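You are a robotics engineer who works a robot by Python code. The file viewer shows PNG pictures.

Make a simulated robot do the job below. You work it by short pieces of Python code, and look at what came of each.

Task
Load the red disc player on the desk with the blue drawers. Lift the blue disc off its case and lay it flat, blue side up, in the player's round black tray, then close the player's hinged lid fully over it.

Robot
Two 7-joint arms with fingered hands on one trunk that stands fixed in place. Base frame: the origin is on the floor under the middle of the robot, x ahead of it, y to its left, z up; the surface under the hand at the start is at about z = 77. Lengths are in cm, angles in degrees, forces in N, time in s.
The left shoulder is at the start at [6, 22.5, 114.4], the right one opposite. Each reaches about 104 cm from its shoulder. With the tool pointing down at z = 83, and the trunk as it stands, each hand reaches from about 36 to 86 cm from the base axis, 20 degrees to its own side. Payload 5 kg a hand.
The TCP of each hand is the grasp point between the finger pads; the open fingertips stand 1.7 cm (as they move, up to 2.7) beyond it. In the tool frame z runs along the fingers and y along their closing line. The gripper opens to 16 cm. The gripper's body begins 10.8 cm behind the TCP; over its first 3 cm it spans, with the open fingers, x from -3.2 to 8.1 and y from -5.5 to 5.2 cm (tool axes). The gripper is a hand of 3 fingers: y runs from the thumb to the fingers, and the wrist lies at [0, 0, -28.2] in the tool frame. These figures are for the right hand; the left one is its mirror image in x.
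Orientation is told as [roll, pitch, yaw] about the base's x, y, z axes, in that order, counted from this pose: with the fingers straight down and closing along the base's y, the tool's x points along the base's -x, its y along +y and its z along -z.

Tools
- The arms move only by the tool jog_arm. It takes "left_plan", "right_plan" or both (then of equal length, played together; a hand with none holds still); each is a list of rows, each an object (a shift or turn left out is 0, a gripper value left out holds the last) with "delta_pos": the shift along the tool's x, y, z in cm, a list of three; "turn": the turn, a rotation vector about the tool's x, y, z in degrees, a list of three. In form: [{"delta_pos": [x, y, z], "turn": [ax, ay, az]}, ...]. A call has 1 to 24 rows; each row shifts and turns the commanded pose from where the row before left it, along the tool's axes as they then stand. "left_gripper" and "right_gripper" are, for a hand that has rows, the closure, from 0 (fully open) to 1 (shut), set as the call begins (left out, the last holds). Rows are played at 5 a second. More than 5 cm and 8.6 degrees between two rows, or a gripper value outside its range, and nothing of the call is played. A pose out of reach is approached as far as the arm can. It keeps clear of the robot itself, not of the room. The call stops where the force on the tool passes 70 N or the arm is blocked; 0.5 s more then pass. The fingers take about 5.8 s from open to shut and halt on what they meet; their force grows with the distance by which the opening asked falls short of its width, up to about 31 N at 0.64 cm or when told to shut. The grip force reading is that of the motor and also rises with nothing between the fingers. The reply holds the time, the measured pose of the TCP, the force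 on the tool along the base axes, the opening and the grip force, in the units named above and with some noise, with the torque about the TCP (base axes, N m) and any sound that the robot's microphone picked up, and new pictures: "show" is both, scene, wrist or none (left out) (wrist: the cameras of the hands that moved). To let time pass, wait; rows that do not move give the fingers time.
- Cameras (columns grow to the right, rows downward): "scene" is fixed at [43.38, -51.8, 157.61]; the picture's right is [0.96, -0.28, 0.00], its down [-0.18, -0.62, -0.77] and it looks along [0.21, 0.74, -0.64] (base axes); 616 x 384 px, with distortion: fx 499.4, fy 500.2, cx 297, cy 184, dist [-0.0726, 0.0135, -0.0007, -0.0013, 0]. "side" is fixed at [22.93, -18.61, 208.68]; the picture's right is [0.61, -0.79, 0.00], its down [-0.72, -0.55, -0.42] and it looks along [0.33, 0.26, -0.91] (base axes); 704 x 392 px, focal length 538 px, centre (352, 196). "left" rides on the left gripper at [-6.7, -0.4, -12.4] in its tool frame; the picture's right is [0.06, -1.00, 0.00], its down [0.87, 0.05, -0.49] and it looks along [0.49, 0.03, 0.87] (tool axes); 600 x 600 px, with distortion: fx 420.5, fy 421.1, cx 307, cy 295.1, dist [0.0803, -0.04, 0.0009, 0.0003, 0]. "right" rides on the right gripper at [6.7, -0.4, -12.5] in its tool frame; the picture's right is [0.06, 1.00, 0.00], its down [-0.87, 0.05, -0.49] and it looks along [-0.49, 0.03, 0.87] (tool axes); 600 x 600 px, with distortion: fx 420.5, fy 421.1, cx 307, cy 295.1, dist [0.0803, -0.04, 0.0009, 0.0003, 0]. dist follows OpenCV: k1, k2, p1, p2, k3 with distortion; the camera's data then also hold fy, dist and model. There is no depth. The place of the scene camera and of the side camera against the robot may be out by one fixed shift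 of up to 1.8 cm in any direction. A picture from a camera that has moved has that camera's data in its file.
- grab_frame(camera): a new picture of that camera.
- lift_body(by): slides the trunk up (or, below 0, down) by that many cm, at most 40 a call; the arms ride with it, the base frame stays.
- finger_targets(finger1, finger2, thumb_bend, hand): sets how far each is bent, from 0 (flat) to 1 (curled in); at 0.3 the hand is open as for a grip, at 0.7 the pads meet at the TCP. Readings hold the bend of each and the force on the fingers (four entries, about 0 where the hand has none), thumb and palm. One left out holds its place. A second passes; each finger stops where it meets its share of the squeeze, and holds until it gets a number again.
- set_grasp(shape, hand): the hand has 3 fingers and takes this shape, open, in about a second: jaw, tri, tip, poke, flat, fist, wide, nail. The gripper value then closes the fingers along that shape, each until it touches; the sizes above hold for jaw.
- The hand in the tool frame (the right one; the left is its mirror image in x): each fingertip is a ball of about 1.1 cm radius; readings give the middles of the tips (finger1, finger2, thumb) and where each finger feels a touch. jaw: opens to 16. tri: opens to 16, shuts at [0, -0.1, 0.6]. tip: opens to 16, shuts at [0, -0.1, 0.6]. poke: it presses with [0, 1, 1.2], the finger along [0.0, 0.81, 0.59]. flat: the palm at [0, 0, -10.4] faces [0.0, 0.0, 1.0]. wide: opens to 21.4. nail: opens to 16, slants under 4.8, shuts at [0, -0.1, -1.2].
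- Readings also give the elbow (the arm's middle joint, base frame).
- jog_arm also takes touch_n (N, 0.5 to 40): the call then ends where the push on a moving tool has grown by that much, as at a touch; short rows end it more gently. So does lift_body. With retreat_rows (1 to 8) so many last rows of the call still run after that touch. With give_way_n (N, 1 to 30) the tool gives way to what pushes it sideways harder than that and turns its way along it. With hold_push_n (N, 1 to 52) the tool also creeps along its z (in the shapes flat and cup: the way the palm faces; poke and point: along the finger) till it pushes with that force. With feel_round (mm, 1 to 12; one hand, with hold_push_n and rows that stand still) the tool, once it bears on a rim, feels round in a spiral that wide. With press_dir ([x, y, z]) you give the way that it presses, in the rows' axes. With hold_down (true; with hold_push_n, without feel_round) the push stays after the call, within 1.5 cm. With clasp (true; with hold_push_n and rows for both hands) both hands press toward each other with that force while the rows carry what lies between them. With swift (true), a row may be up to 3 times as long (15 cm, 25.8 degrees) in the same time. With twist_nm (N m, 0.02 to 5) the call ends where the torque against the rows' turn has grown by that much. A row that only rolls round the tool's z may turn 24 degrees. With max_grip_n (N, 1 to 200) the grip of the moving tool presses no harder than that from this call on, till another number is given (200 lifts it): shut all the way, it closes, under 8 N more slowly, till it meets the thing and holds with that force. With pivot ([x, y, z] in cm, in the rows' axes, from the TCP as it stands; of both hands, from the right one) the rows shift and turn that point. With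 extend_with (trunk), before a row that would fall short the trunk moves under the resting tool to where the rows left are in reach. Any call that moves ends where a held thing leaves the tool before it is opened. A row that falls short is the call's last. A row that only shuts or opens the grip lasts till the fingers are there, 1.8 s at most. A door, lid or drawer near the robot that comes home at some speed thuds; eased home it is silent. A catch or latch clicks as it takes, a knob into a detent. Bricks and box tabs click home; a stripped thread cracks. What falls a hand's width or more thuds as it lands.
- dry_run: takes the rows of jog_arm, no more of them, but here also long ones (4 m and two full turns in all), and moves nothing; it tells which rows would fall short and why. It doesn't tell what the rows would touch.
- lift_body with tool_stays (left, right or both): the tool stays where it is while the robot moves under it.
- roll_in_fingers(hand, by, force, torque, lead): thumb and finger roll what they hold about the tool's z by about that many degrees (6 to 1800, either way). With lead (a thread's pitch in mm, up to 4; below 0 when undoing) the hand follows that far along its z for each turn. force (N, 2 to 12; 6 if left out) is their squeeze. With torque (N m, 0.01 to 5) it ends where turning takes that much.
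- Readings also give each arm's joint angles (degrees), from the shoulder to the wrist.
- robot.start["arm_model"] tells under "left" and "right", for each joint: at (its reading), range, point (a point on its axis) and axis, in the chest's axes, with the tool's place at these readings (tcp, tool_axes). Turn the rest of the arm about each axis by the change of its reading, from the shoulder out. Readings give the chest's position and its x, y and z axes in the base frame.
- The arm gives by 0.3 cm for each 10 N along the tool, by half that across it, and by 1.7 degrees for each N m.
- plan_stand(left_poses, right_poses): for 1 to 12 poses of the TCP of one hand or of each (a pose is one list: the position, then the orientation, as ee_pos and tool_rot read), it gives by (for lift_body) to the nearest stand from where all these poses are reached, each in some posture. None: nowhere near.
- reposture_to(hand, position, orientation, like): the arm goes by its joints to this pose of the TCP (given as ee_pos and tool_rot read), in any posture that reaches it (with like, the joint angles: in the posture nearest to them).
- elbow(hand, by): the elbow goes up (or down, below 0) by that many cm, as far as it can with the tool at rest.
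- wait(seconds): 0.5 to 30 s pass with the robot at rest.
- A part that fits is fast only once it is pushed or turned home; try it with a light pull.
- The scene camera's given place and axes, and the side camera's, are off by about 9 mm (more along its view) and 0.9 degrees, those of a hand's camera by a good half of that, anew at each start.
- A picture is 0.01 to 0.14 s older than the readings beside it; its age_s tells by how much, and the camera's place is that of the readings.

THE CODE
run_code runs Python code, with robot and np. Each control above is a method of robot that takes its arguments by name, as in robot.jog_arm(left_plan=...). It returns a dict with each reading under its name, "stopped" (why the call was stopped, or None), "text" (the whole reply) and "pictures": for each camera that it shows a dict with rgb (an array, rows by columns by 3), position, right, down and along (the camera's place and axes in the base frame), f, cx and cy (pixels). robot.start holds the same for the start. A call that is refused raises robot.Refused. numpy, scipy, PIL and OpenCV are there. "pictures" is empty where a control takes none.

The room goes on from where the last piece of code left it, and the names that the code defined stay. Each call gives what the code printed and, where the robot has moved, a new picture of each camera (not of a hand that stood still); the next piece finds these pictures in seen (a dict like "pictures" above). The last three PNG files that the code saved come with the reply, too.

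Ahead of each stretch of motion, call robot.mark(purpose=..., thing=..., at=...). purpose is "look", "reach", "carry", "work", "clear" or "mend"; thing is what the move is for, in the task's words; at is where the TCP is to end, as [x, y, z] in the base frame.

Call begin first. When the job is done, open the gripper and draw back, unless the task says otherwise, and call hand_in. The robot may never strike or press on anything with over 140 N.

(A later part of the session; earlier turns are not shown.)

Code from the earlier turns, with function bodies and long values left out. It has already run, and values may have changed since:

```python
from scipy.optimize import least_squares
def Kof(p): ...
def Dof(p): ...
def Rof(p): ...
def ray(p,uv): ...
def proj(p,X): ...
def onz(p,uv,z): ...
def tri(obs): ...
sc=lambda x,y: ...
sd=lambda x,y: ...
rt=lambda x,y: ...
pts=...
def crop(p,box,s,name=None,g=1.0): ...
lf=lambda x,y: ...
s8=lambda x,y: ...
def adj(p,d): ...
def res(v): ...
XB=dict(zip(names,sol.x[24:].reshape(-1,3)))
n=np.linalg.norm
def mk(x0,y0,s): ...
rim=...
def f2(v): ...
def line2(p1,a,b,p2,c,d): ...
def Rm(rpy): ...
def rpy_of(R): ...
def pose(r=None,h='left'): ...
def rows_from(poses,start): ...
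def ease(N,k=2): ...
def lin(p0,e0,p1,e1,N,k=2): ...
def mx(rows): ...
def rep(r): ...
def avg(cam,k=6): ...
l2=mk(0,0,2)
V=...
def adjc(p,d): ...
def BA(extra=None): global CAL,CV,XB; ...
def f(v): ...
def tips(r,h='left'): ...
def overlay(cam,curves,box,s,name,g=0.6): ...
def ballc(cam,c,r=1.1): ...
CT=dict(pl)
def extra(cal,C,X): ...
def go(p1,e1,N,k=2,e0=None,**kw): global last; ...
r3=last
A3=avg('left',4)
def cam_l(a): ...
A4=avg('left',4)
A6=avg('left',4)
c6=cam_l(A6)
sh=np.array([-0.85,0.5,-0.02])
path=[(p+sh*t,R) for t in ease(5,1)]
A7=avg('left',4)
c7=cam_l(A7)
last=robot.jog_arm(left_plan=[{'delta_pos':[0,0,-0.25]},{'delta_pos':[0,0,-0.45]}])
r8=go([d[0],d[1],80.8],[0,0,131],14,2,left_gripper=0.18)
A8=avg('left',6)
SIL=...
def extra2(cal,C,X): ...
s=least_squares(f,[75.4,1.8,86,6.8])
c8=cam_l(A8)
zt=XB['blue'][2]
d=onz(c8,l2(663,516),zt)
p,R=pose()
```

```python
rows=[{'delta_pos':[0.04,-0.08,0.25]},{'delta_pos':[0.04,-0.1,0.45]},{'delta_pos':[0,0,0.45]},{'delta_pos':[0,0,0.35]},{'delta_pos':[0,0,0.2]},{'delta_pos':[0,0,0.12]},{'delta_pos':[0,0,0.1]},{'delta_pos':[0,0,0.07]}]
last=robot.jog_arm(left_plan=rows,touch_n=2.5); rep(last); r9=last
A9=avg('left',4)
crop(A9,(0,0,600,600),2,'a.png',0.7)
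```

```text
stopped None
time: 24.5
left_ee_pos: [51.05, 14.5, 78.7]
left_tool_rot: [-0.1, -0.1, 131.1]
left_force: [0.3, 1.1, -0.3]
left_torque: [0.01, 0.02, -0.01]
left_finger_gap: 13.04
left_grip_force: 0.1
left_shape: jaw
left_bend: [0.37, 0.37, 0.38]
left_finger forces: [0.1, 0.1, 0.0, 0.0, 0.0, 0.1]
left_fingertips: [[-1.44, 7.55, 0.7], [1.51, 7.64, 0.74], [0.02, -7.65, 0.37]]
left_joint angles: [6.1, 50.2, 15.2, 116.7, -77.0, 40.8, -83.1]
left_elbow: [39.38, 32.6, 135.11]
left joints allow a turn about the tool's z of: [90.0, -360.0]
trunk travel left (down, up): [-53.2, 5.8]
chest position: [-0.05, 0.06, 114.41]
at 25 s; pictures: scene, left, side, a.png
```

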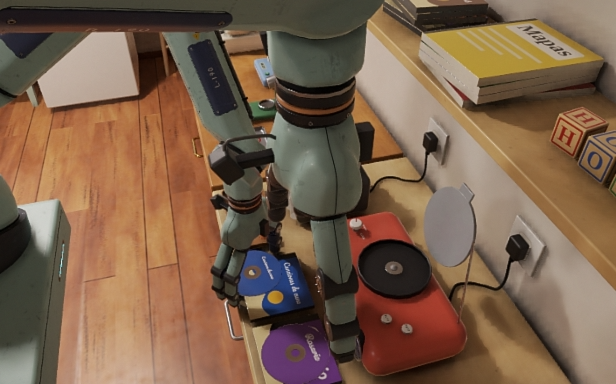

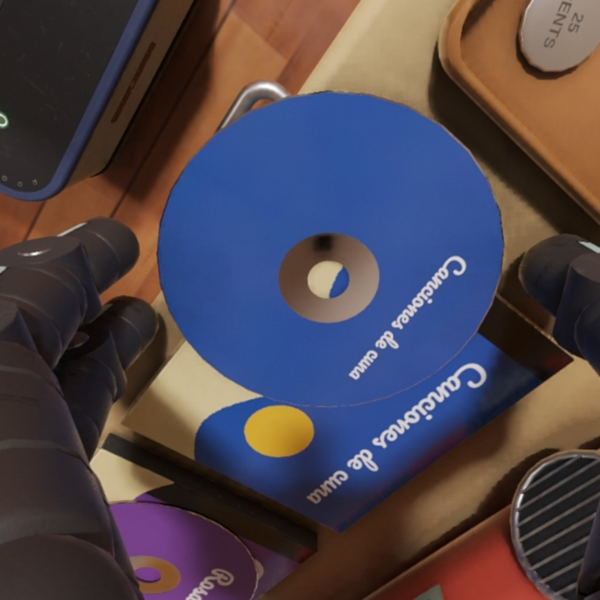

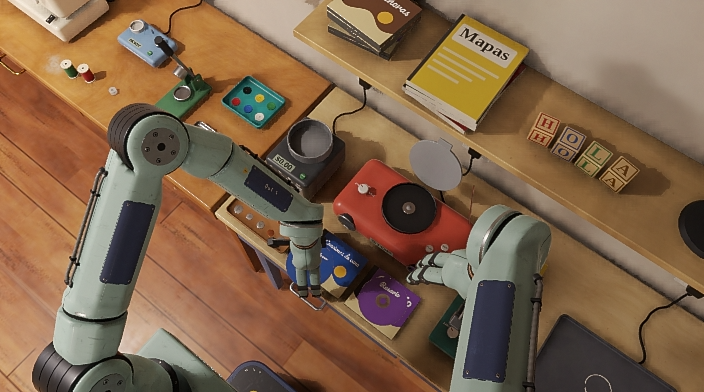

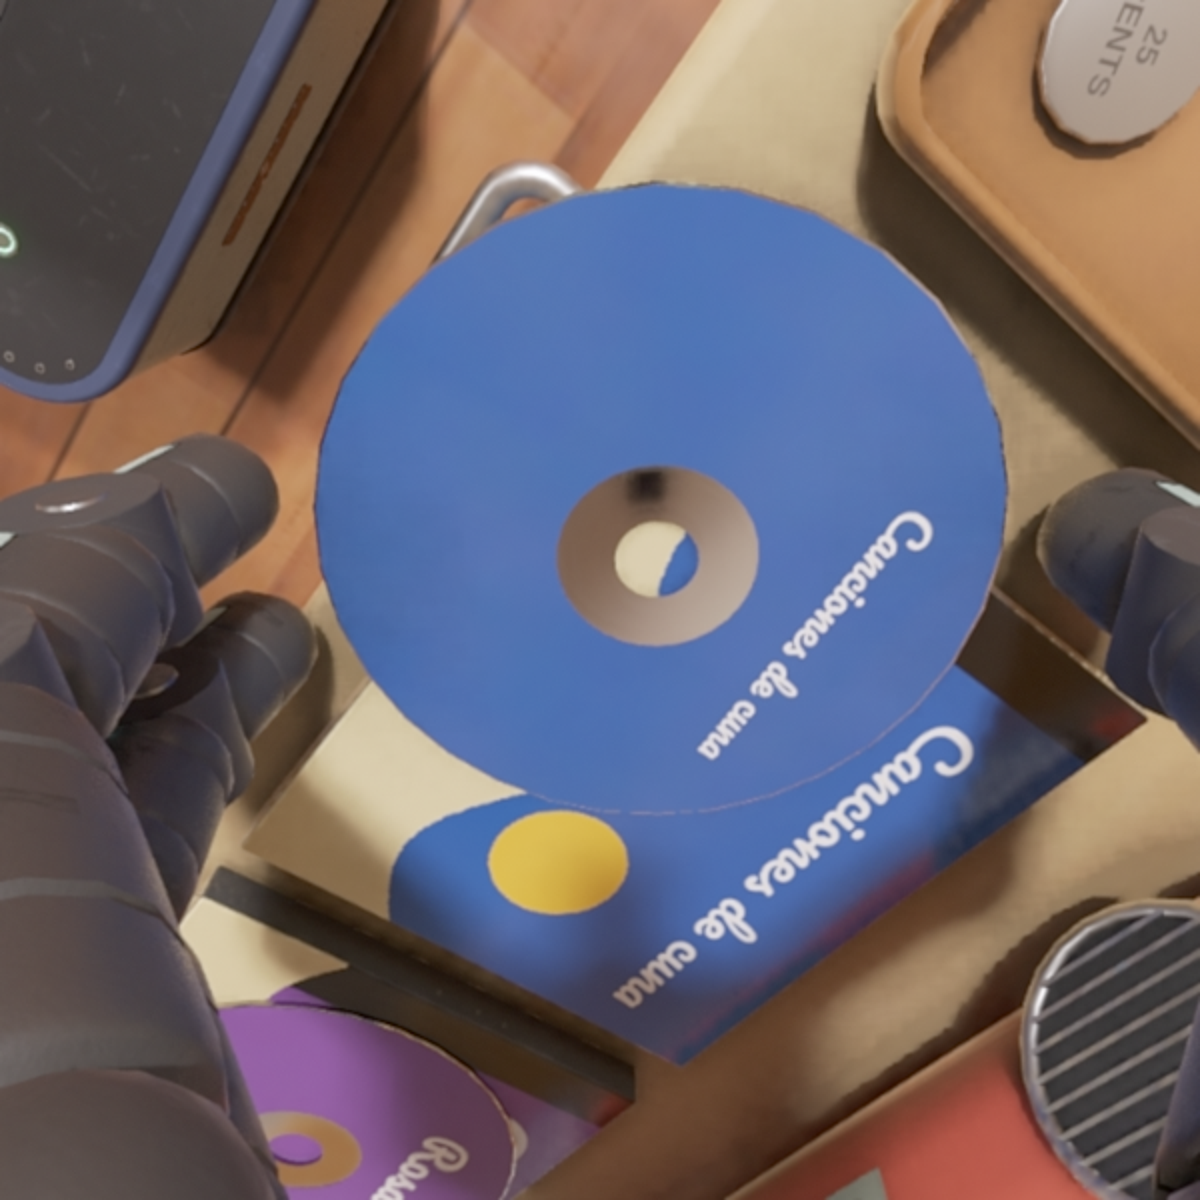

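```python
last=robot.jog_arm(left_plan=[{'delta_pos':[0,0,0]}]*2,left_gripper=1.0,max_grip_n=6); rep(last); r10=last
A10=avg('left',4)
crop(A10,(0,0,600,600),2,'a.png',0.7)
```

```text
stopped None
time: 26.4
left_ee_pos: [51.11, 14.43, 78.91]
left_tool_rot: [0.0, -0.1, 131.2]
left_force: [-0.3, -0.2, 2.1]
left_mean force: [-0.16, -0.18, 0.69]
left_torque: [-0.07, -0.01, -0.01]
left_finger_gap: 11.44
left_grip_force: 6.2
left_shape: jaw
left_bend: [0.42, 0.41, 0.41]
left_finger forces: [4.1, 1.7, 0.1, 0.1, 4.7, 0.2]
left_fingertips: [[-1.45, 6.56, 0.54], [1.51, 6.74, 0.63], [-0.01, -6.96, 0.55]]
left_touch: [[-1.18, 5.91, 0.55], [1.71, 7.06, 1.57], [-0.04, -5.89, 0.71]]
left_joint angles: [6.2, 50.1, 15.3, 116.7, -76.8, 40.8, -83.3]
left_elbow: [39.18, 32.95, 134.9]
left joints allow a turn about the tool's z of: [90.0, -360.0]
trunk travel left (down, up): [-53.2, 5.8]
chest position: [-0.06, 0.06, 114.41]
at 26 s; pictures: scene, left, side, a.png
```

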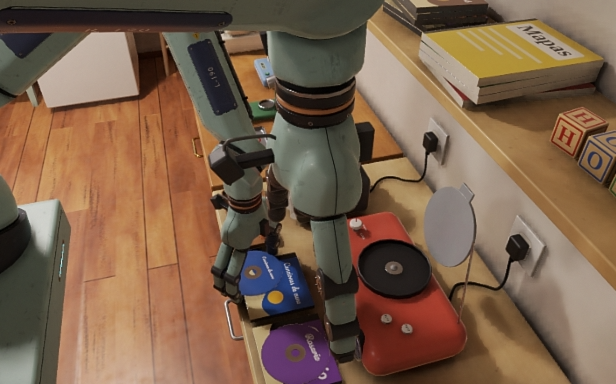

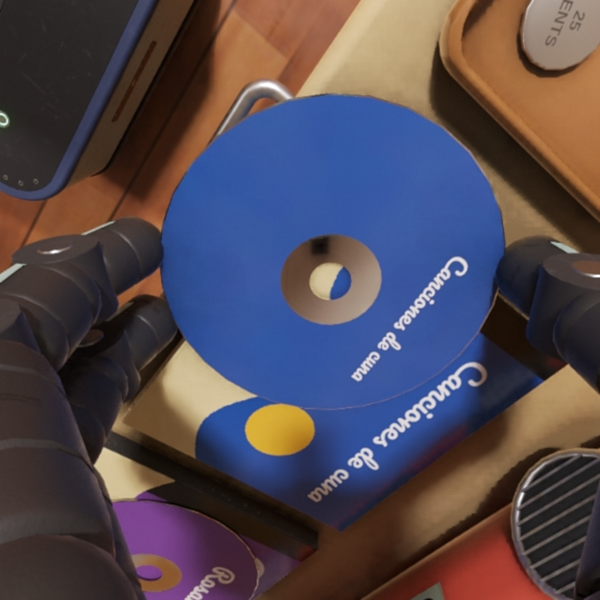

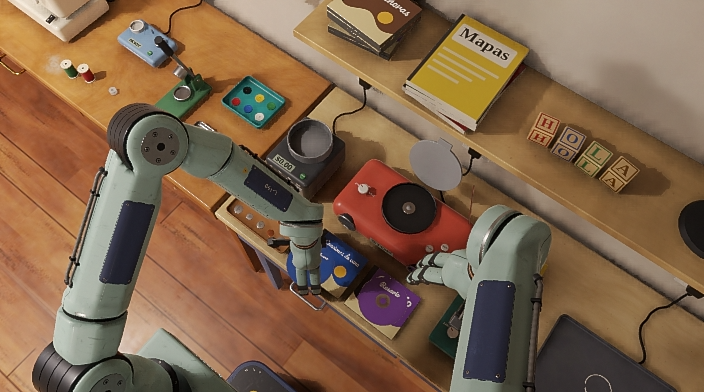

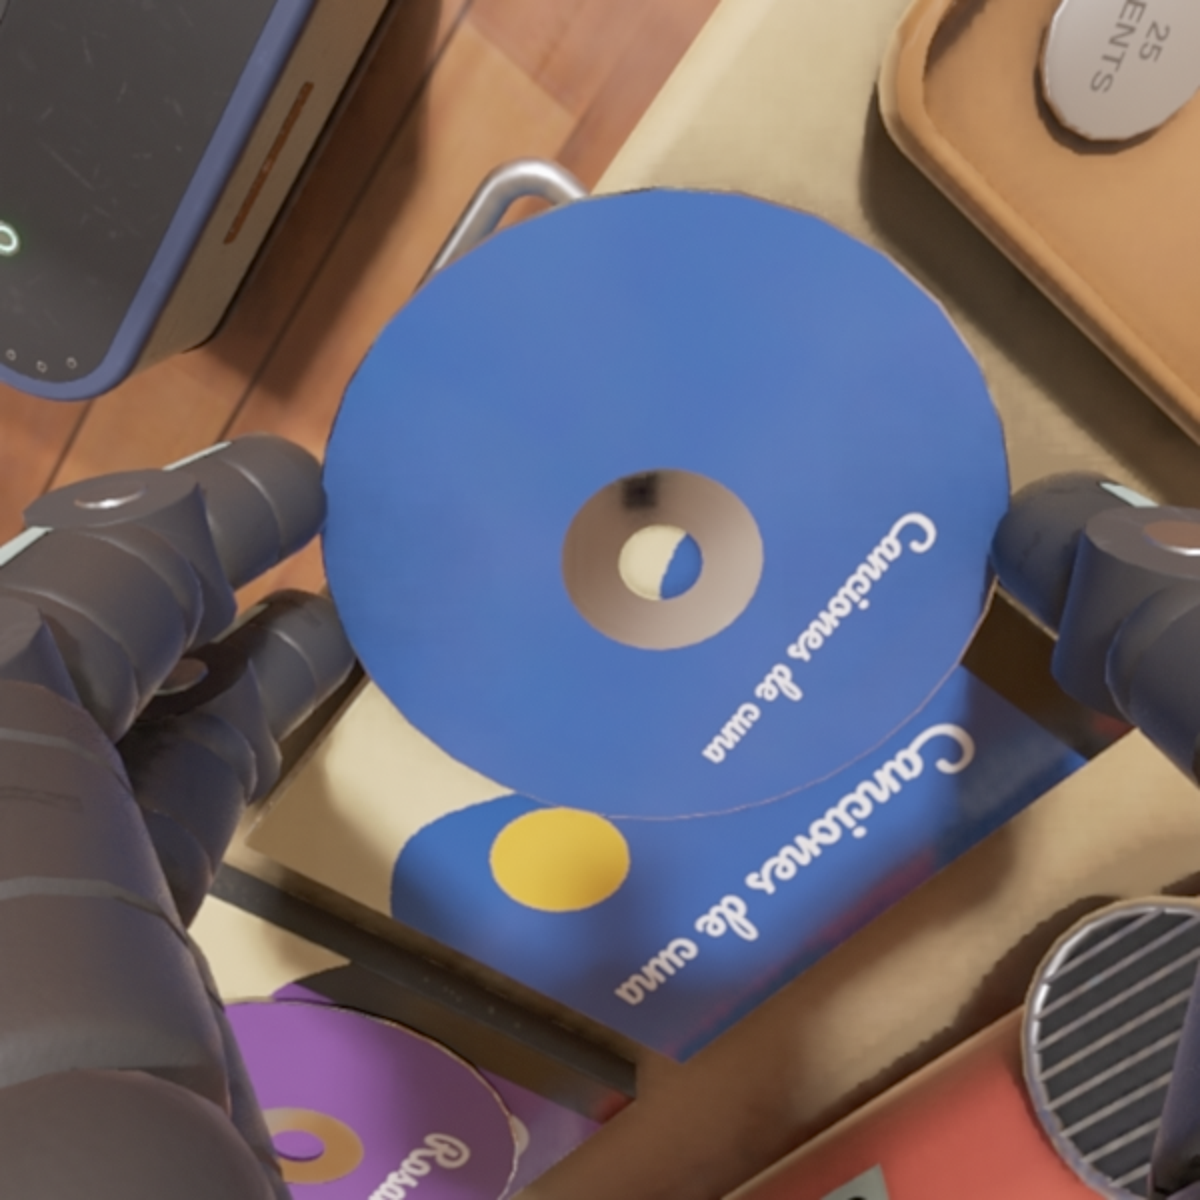

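```python
robot.mark(purpose='carry',thing='blue disc',at=[75.5,2.3,87.4])
rows=[{'delta_pos':[0,0,-z]} for z in (0.07,0.07,0.07,0.1,0.15)]+[{'delta_pos':[0.15,0,-0.25]},{'delta_pos':[0.25,0,-0.3]}]
last=robot.jog_arm(left_plan=rows); rep(last); r11=last
A11=avg('left',4)
crop(A11,(0,0,600,600),2,'a.png',0.7)
```

```text
stopped None
time: 28.1
left_ee_pos: [51.37, 14.04, 79.71]
left_tool_rot: [-0.2, -0.1, 131.1]
left_force: [0.5, 1.1, -0.3]
left_torque: [0.02, -0.01, -0.02]
left_finger_gap: 11.37
left_grip_force: 6.1
left_shape: jaw
left_bend: [0.42, 0.41, 0.42]
left_finger forces: [4.0, 0.6, 0.0, 0.1, 4.6, 0.1]
left_fingertips: [[-1.46, 6.75, 0.57], [1.51, 6.74, 0.63], [0.04, -6.76, 0.53]]
left_touch: [[-1.26, 5.87, 0.56], [1.2, 5.94, 0.73], [0.03, -5.89, 0.63]]
left_joint angles: [5.8, 49.4, 16.1, 116.3, -75.6, 42.1, -84.6]
left_elbow: [38.91, 32.87, 135.45]
left joints allow a turn about the tool's z of: [90.0, -360.0]
trunk travel left (down, up): [-53.2, 5.8]
chest position: [-0.04, 0.06, 114.41]
at 28 s; pictures: scene, left, side, a.png
```

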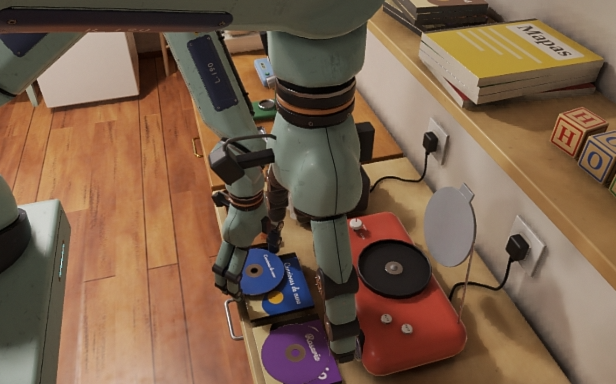

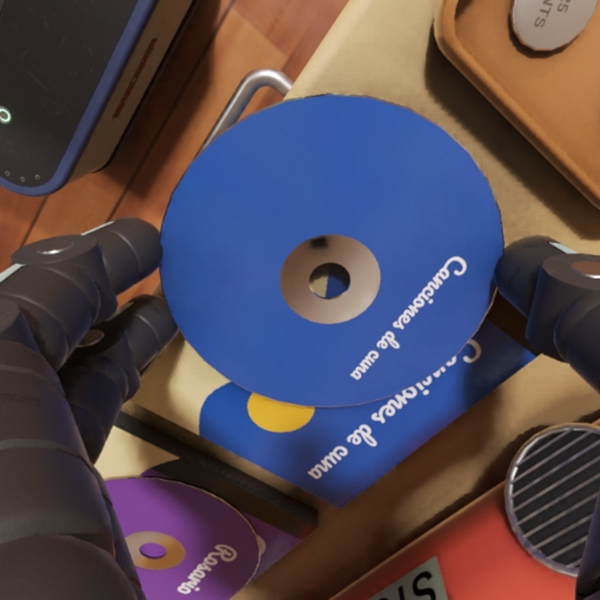

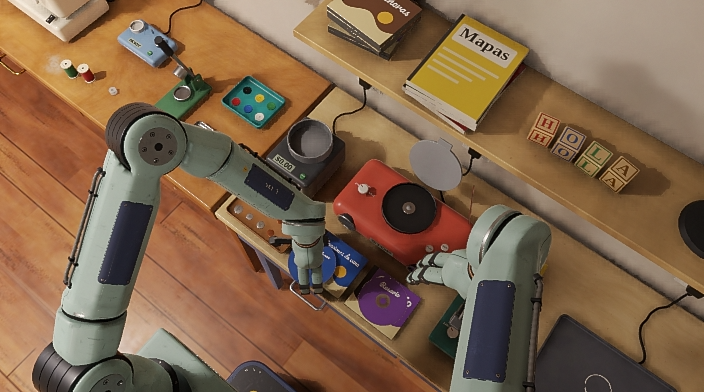

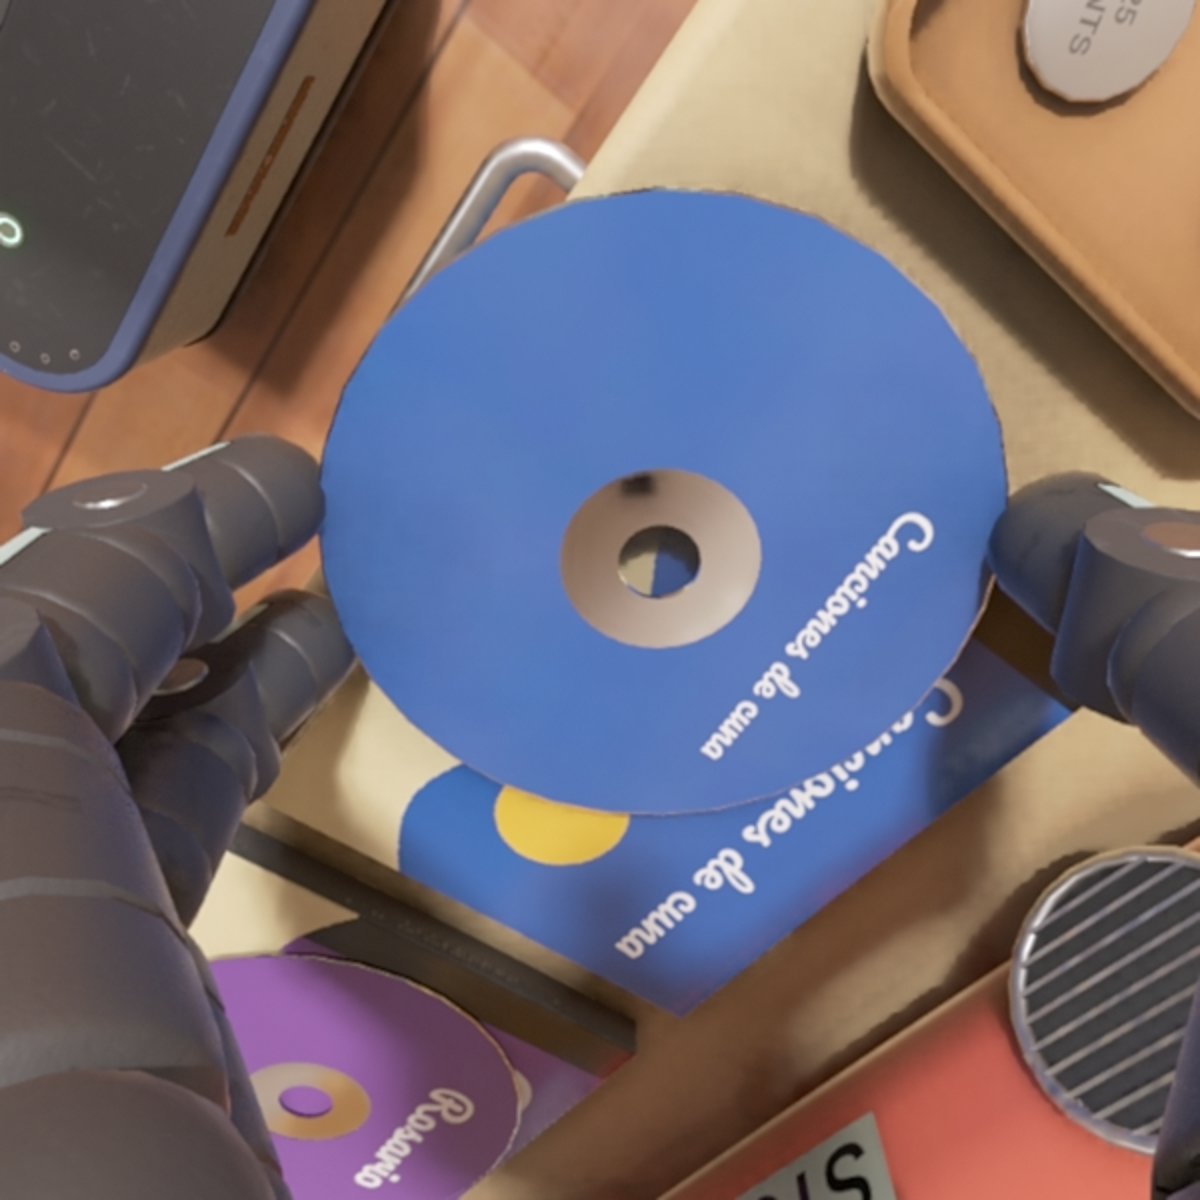

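```python
ct=adjc(CT,CAL['left'])
def plane_pt(c,uv,o0,nn):
    o,d=ray(c,uv); return o+d*((o0-o)@nn)/(d@nn)
def fitdisc(c,edge,hole,z0=0.65):
    def f(v):
        nn=np.array([v[3],v[4],1.]);nn/=n(nn)
        r=[n(plane_pt(c,uv,v[:3],nn)-v[:3])-5.98 for uv in edge]
        return r+list((proj(c,v[:3])[0]-hole)*0.04)
    s=least_squares(f,[0,0,z0,0,0]); return s.x,np.std(s.fun)
v,e=fitdisc(ct,[l2(*q) for q in [(660,189),(800,209),(935,296),(1003,460),(975,620),(880,738),(760,800),(660,815),(520,790),(400,711),(330,590),(345,390),(420,290),(560,204)]],l2(659,562)); print(v,e)
DT=np.array([v[0],v[1],0.68])
Ef=[0,21,180]; Rf=Rm(Ef)
TC=np.array([75.76,2.32])
tcp_f=np.array([TC[0]-0.25,TC[1],87.1])-Rf@DT; print('final tcp',tcp_f,'wrist',tcp_f-28.2*Rf[:,2])
def bez(Ps,t):
    Ps=[np.array(x,float) for x in Ps]
    while len(Ps)>1: Ps=[a+(b-a)*t for a,b in zip(Ps,Ps[1:])]
    return Ps[0]
p,R=pose(); e0=np.array(last['left_tool_rot'])
ss=lambda t:np.clip(t,0,1)**2*(3-2*np.clip(t,0,1))
path=[]
for t in ease(24,5):
    e=np.array([e0[0]*(1-t),e0[1]+(21-e0[1])*ss((t-.15)/.8),e0[2]+(180-e0[2])*ss(t/0.95)])
    path.append((bez([p,[53.5,12.5,91],[65,3,95],tcp_f+[0,0,2.2]],t),Rm(e)))
th=np.linspace(0,2*np.pi,40); circ=np.c_[np.cos(th),np.sin(th),0*th]
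for q,Q in path[::2]:
    D=q+(DT+8.2*circ)@Q.T; m=D[:,0]>62.5
    print(q,'low over player',D[m,2].min() if m.any() else None,'wrist',q-28.2*Q[:,2])
rows=rows_from(path,(p,R)); print(mx(rows)); dr=robot.dry_run(left_plan=rows)['text']; print(dr)
if dr.startswith('every row'):
    robot.mark(purpose='carry',thing='blue disc',at=[float(x) for x in tcp_f])
    last=robot.jog_arm(left_plan=rows); rep(last); r12=last
    A12={c:avg(c,5) for c in('left','scene','side')}
    crop(A12['left'],(0,0,600,600),2,'a.png',0.6)
    crop(A12['scene'],(330,170,490,320),8,'b.png',0.6)
```

```text
[ 0.19 -0.09  0.76  0.01  0.01] 0.02142885514288081
final tcp [75.09  2.23 87.67] wrist [ 64.98   2.23 113.99]
[51.43 14.   80.01] low over player None wrist [ 51.39  13.9  108.21]
[51.78 13.73 81.43] low over player None wrist [ 51.75  13.63 109.63]
[52.67 13.06 83.78] low over player None wrist [ 52.65  12.96 111.98]
[54.32 11.83 86.48] low over player 85.87725147684748 wrist [ 54.05  11.96 114.68]
[56.41 10.33 88.66] low over player 88.13082225291613 wrist [ 55.17  11.1  116.83]
[58.89  8.69 90.32] low over player 89.64481590857106 wrist [ 56.02  10.06 118.34]
[61.67  7.01 91.44] low over player 90.51592445791383 wrist [ 56.75   8.61 119.16]
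[64.67  5.42 92.  ] low over player 90.66755122032518 wrist [ 57.68   6.75 119.29]
[67.83  4.03 92.  ] low over player 89.51339326424215 wrist [ 59.1    4.75 118.81]
[71.06  2.95 91.42] low over player 88.00433241362985 wrist [ 61.23   3.11 117.86]
[73.48  2.42 90.6 ] low over player 87.10585952853627 wrist [ 63.38   2.42 116.93]
[74.82  2.26 90.  ] low over player 86.50388744303196 wrist [ 64.72   2.25 116.33]
(np.float64(1.731276642249074), np.float64(4.525571340498058))
every row is in reach
left fingertips at the last pose, as now bent (base frame): [[74.0, -4.3, 88.9], [76.9, -4.4, 89.8], [75.4, 9.2, 89.4]]
stopped None
time: 33.2
left_ee_pos: [75.21, 2.53, 89.76]
left_tool_rot: [0.1, 21.0, -179.9]
left_force: [-0.7, 0.6, 0.1]
left_torque: [0.01, 0.01, -0.01]
left_finger_gap: 11.37
left_grip_force: 6.0
left_shape: jaw
left_bend: [0.42, 0.41, 0.42]
left_finger forces: [4.0, 0.3, 0.0, 0.1, 4.2, 0.1]
left_fingertips: [[-1.49, 6.5, 0.57], [1.51, 6.74, 0.63], [0.09, -6.93, 0.49]]
left_touch: [[-1.15, 5.8, 0.55], [1.24, 5.87, 0.69], [0.04, -5.91, 0.86]]
left_joint angles: [-11.1, 57.5, 11.5, 81.4, -70.5, 47.3, -44.4]
left_elbow: [41.34, 21.58, 134.01]
left joints allow a turn about the tool's z of: [130.0, -310.0]
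trunk travel left (down, up): [-53.2, 5.8]
chest position: [-0.03, 0.06, 114.35]
at 33 s; pictures: scene, left, side, a.png, b.png
```

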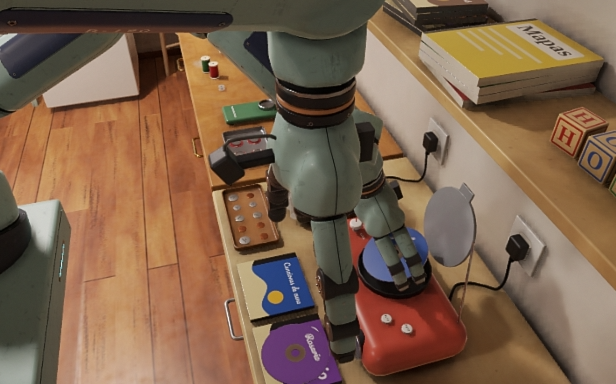

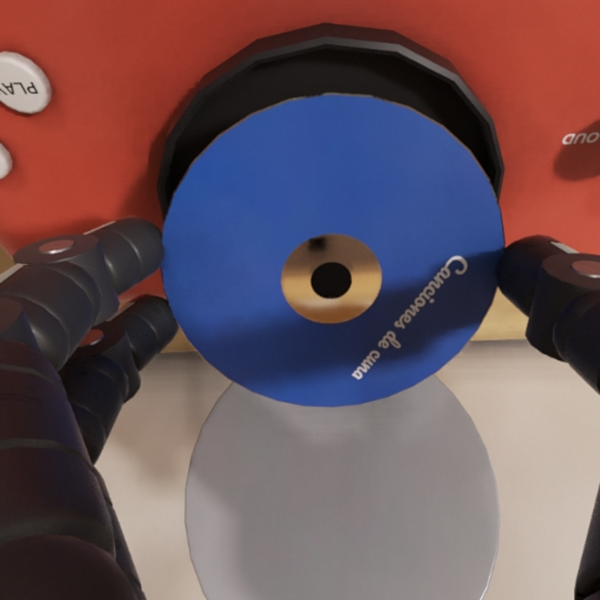

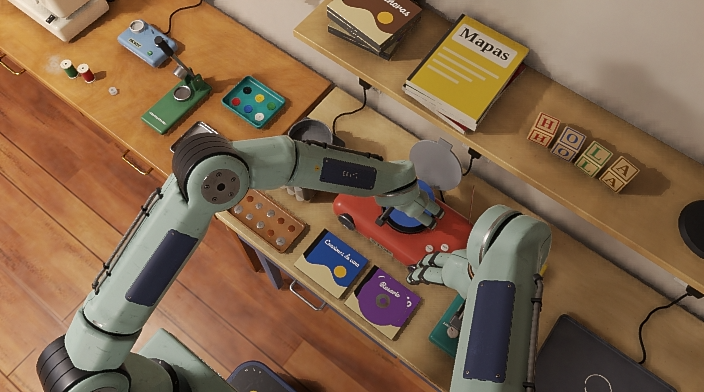

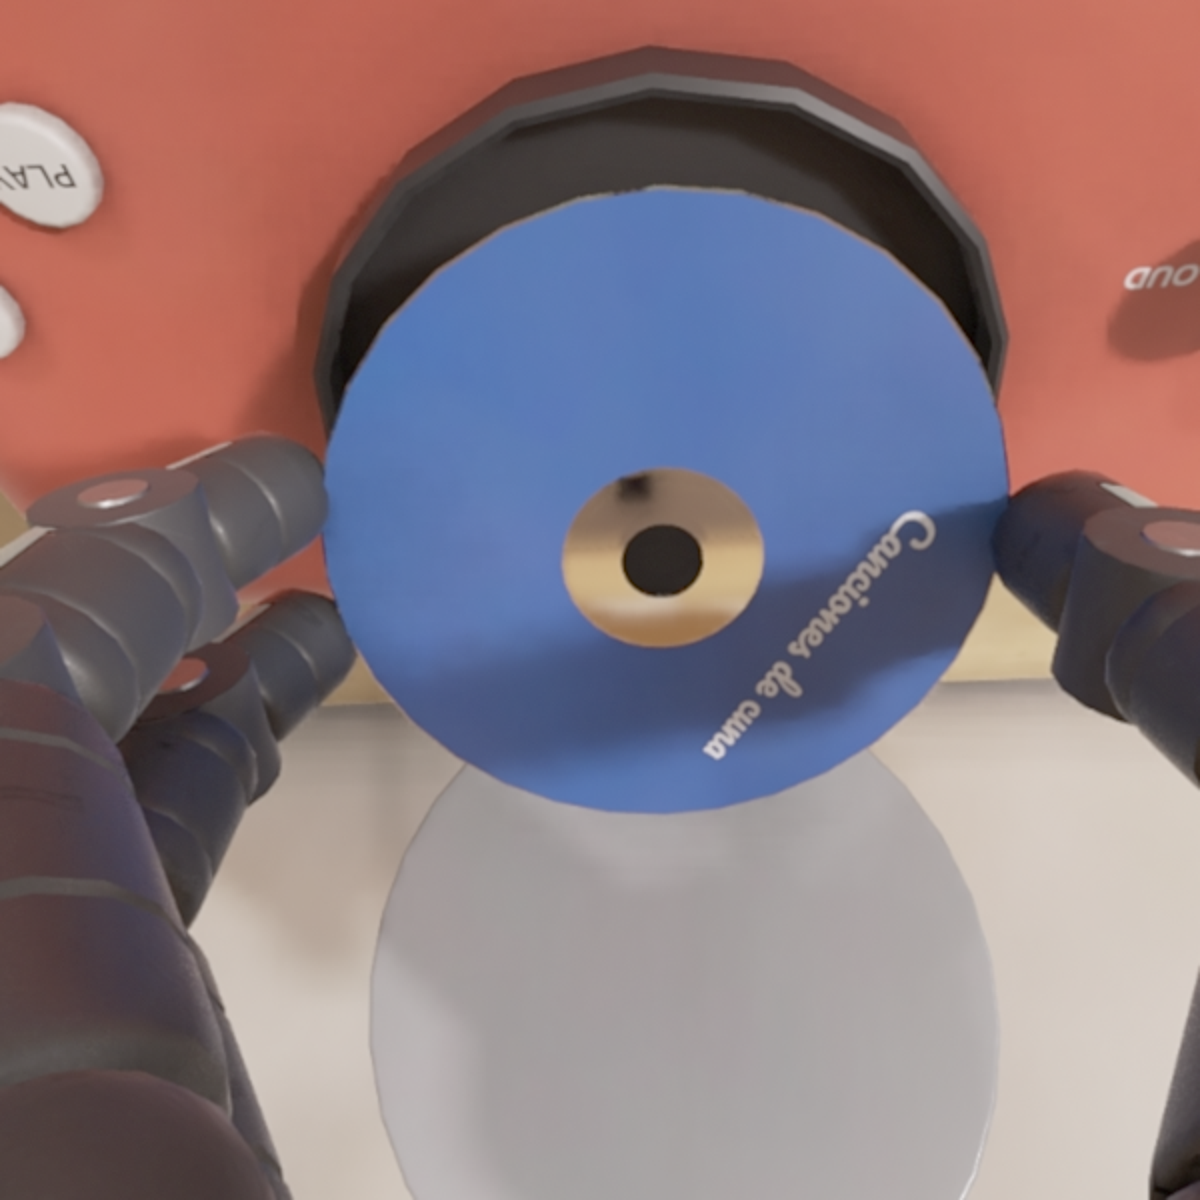

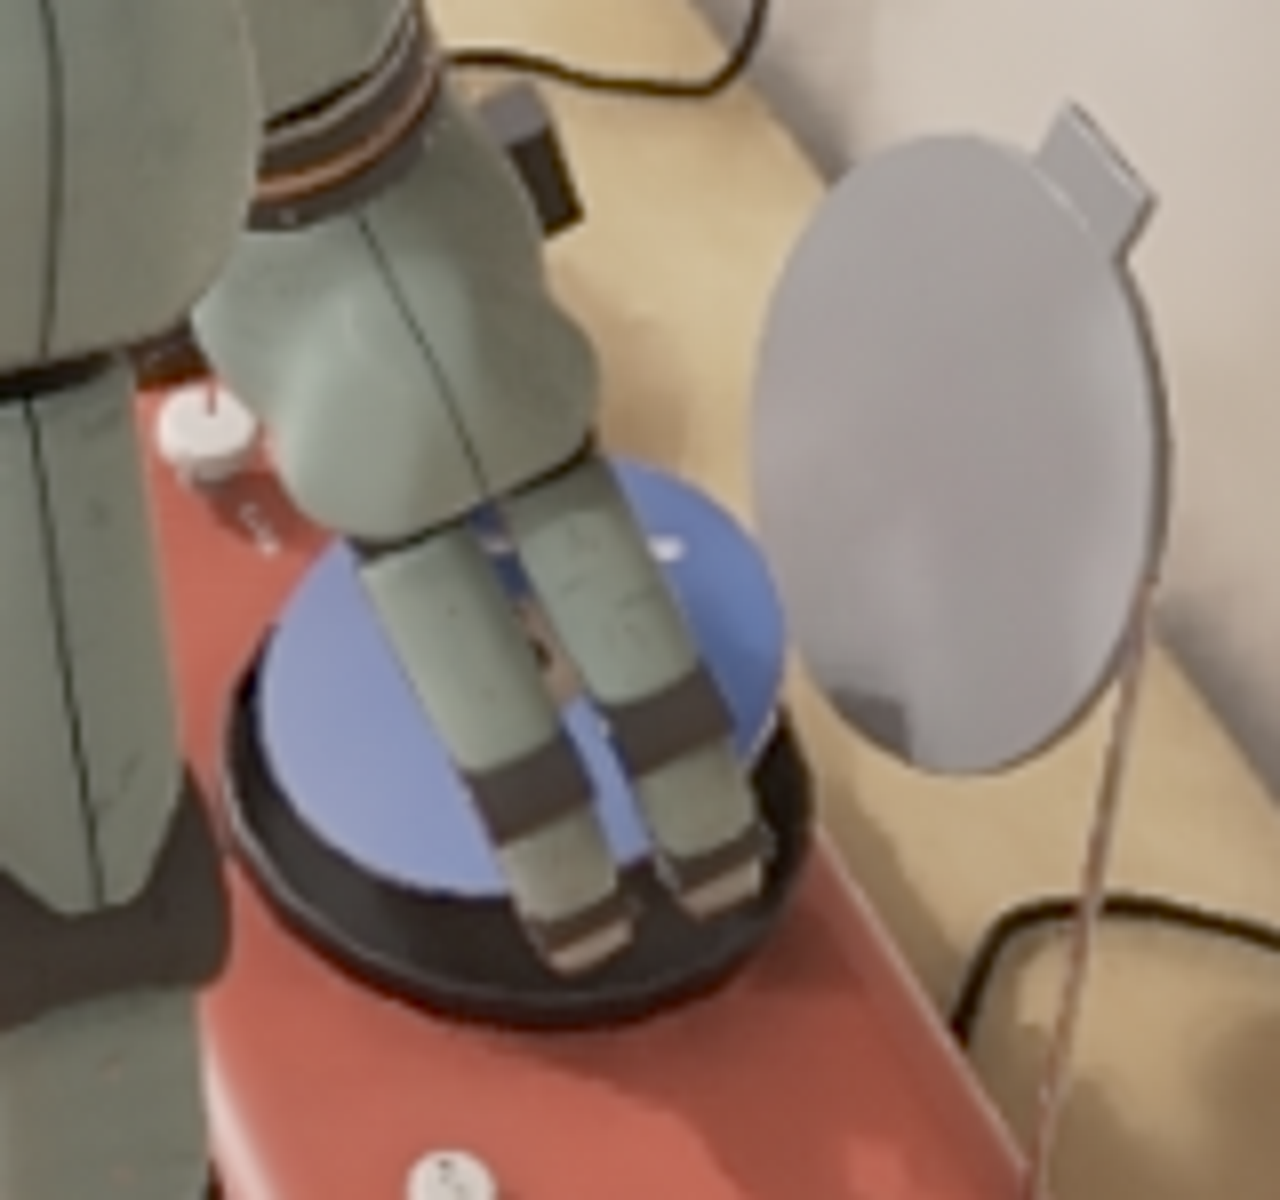

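```python
c12=cam_l(A12['left'])
# rim top outer vertices (k = index from the nearest vertex, + toward +y)
vo={0:(651,73),1:(798,90),2:(916,150),3:(987,238),4:(1009,333),-1:(505,110),-2:(395,184),-3:(332,277),-4:(314,374)}
vi={0:(652,89),1:(793,106),2:(904,164),3:(972,245),-1:(513,125),-2:(408,196),-3:(348,284)}
v1={k:uv for k,uv in zip(range(20),rim['l1'])}
def vert(v,k,r): a=np.radians(180-18*k+v[4]); return np.array([v[0]+r*np.cos(a),v[1]+r*np.sin(a),v[2]])
def g(v,w=1):
    r=[]
    for k,uv in vo.items(): r+=list(proj(c12,vert(v,k,v[3]))[0]-l2(*uv))
    for k,uv in vi.items(): r+=list(proj(c12,vert(v,k,v[5]))[0]-l2(*uv))
    for k,uv in v1.items(): r+=list(w*(proj(CV['l1'],vert(v,k,(v[3]+v[5])/2))[0]-uv))
    return r+[(1-w)*100*(v[3]+v[5]-2*6.72)]
for w in (1,0):
    s=least_squares(g,[75.8,2.3,85.5,6.85,0,6.55],args=(w,)); print(s.x,np.std(s.fun))
TR=s.x
edge=[l2(*q) for q in [(660,188),(800,208),(935,294),(1004,450),(978,615),(880,737),(760,800),(660,813),(520,790),(400,706),(333,590),(350,385),(430,278),(560,204)]]
v,e=fitdisc(ct,edge,l2(662,560)); print('disc in tool',v,e)
# same point through this picture's camera pose
Xc=Rof(ct)@(v[:3]-ct['position']); Dw=c12['position']+Rof(c12).T@Xc; print('disc world',Dw)
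p,R=pose(); print(p+R@v[:3])
overlay(CV['scene']|{'rgb':A12['scene']['rgb']},[(Dw+6*circ@R.T,(0,255,0)),(np.array([vert(TR,k,6.7) for k in np.arange(0,20,.25)]),(255,255,0))],(345,215,445,305),12,'a.png')
```

```text
[75.94  2.49 85.7   6.85 -0.24  6.61] 1.9641468352945353
[75.87  2.53 85.93  6.83  0.05  6.61] 0.5075344002812467
disc in tool [ 0.18 -0.13  0.81  0.01  0.02] 0.019695928892616968
disc world [75.61  2.46 89.38]
[75.67  2.66 89.07]
at 33 s; pictures: a.png
```

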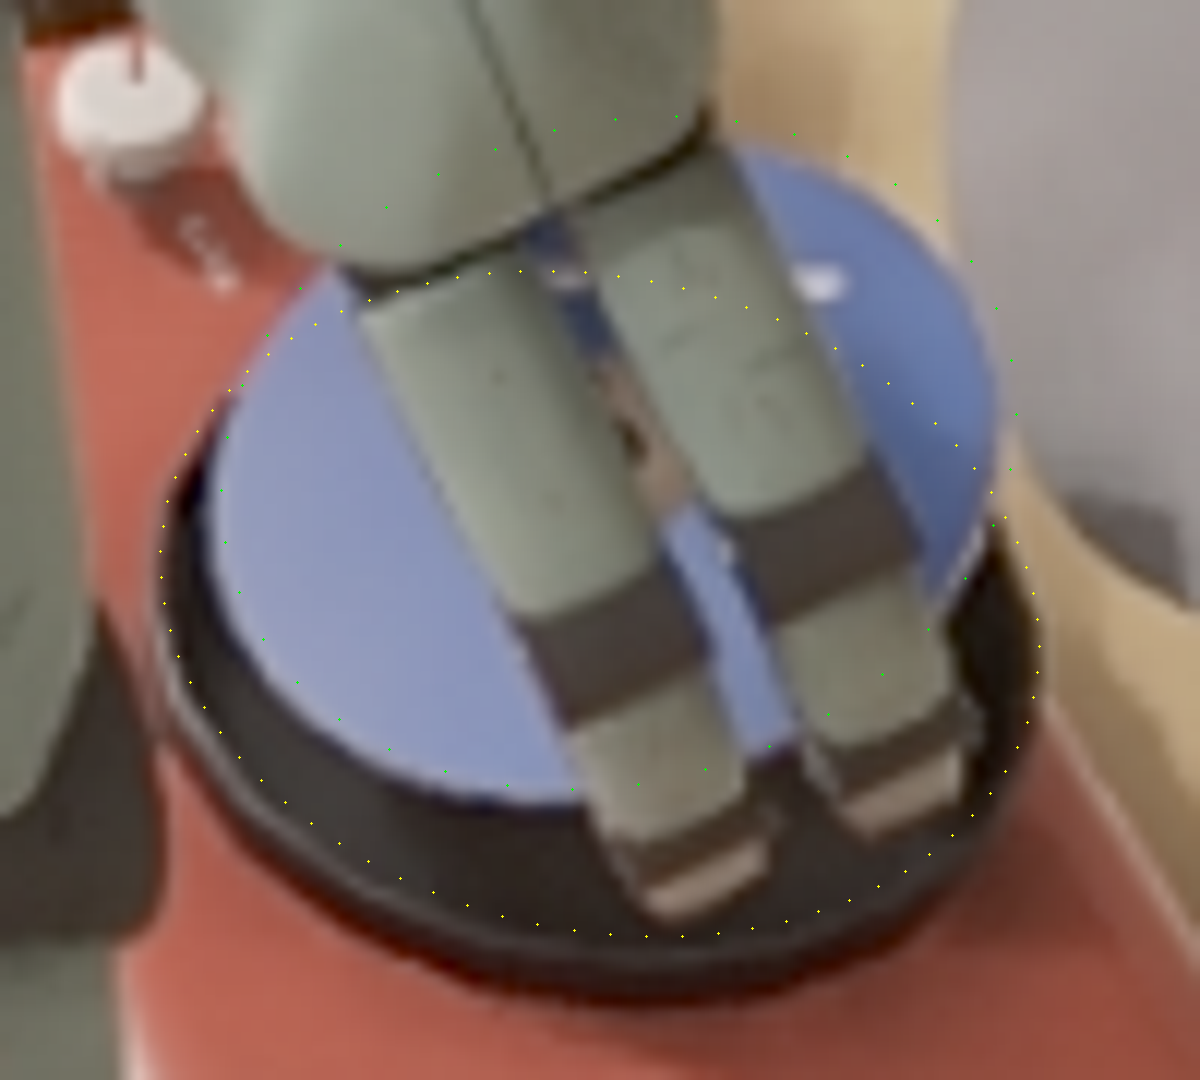

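```python
p,R=pose()
zs=np.cumsum([0.25,0.45,0.45,0.3,0.2,0.12,0.1])
path=[(p+np.array([0.05,0.07,0])*min(1,z/0.7)-[0,0,z],R) for z in zs]
last=robot.jog_arm(left_plan=rows_from(path,(p,R)),touch_n=2.0); rep(last); r13=last
A13={c:avg(c,5) for c in('left','scene')}
crop(A13['left'],(0,0,600,600),2,'a.png',0.6)
crop(A13['scene'],(345,215,445,305),12,'b.png',0.6)
```

```text
stopped None
time: 35.0
left_ee_pos: [75.27, 2.55, 87.95]
left_tool_rot: [0.1, 21.0, -179.9]
left_force: [0.2, 0.2, 0.1]
left_torque: [0.0, 0.01, 0.05]
left_finger_gap: 11.37
left_grip_force: 5.5
left_shape: jaw
left_bend: [0.42, 0.41, 0.42]
left_finger forces: [3.9, 0.4, 0.1, 0.0, 4.2, 0.0]
left_fingertips: [[-1.49, 6.5, 0.57], [1.51, 6.74, 0.63], [0.09, -6.93, 0.49]]
left_touch: [[-1.21, 5.81, 0.6], [1.26, 5.86, 0.68], [-0.04, -5.84, 0.76]]
left_joint angles: [-11.0, 59.1, 10.7, 81.4, -71.3, 45.3, -42.6]
left_elbow: [41.46, 21.35, 133.24]
left joints allow a turn about the tool's z of: [130.0, -310.0]
trunk travel left (down, up): [-53.2, 5.8]
chest position: [-0.04, 0.06, 114.35]
at 35 s; pictures: scene, left, side, a.png, b.png
```

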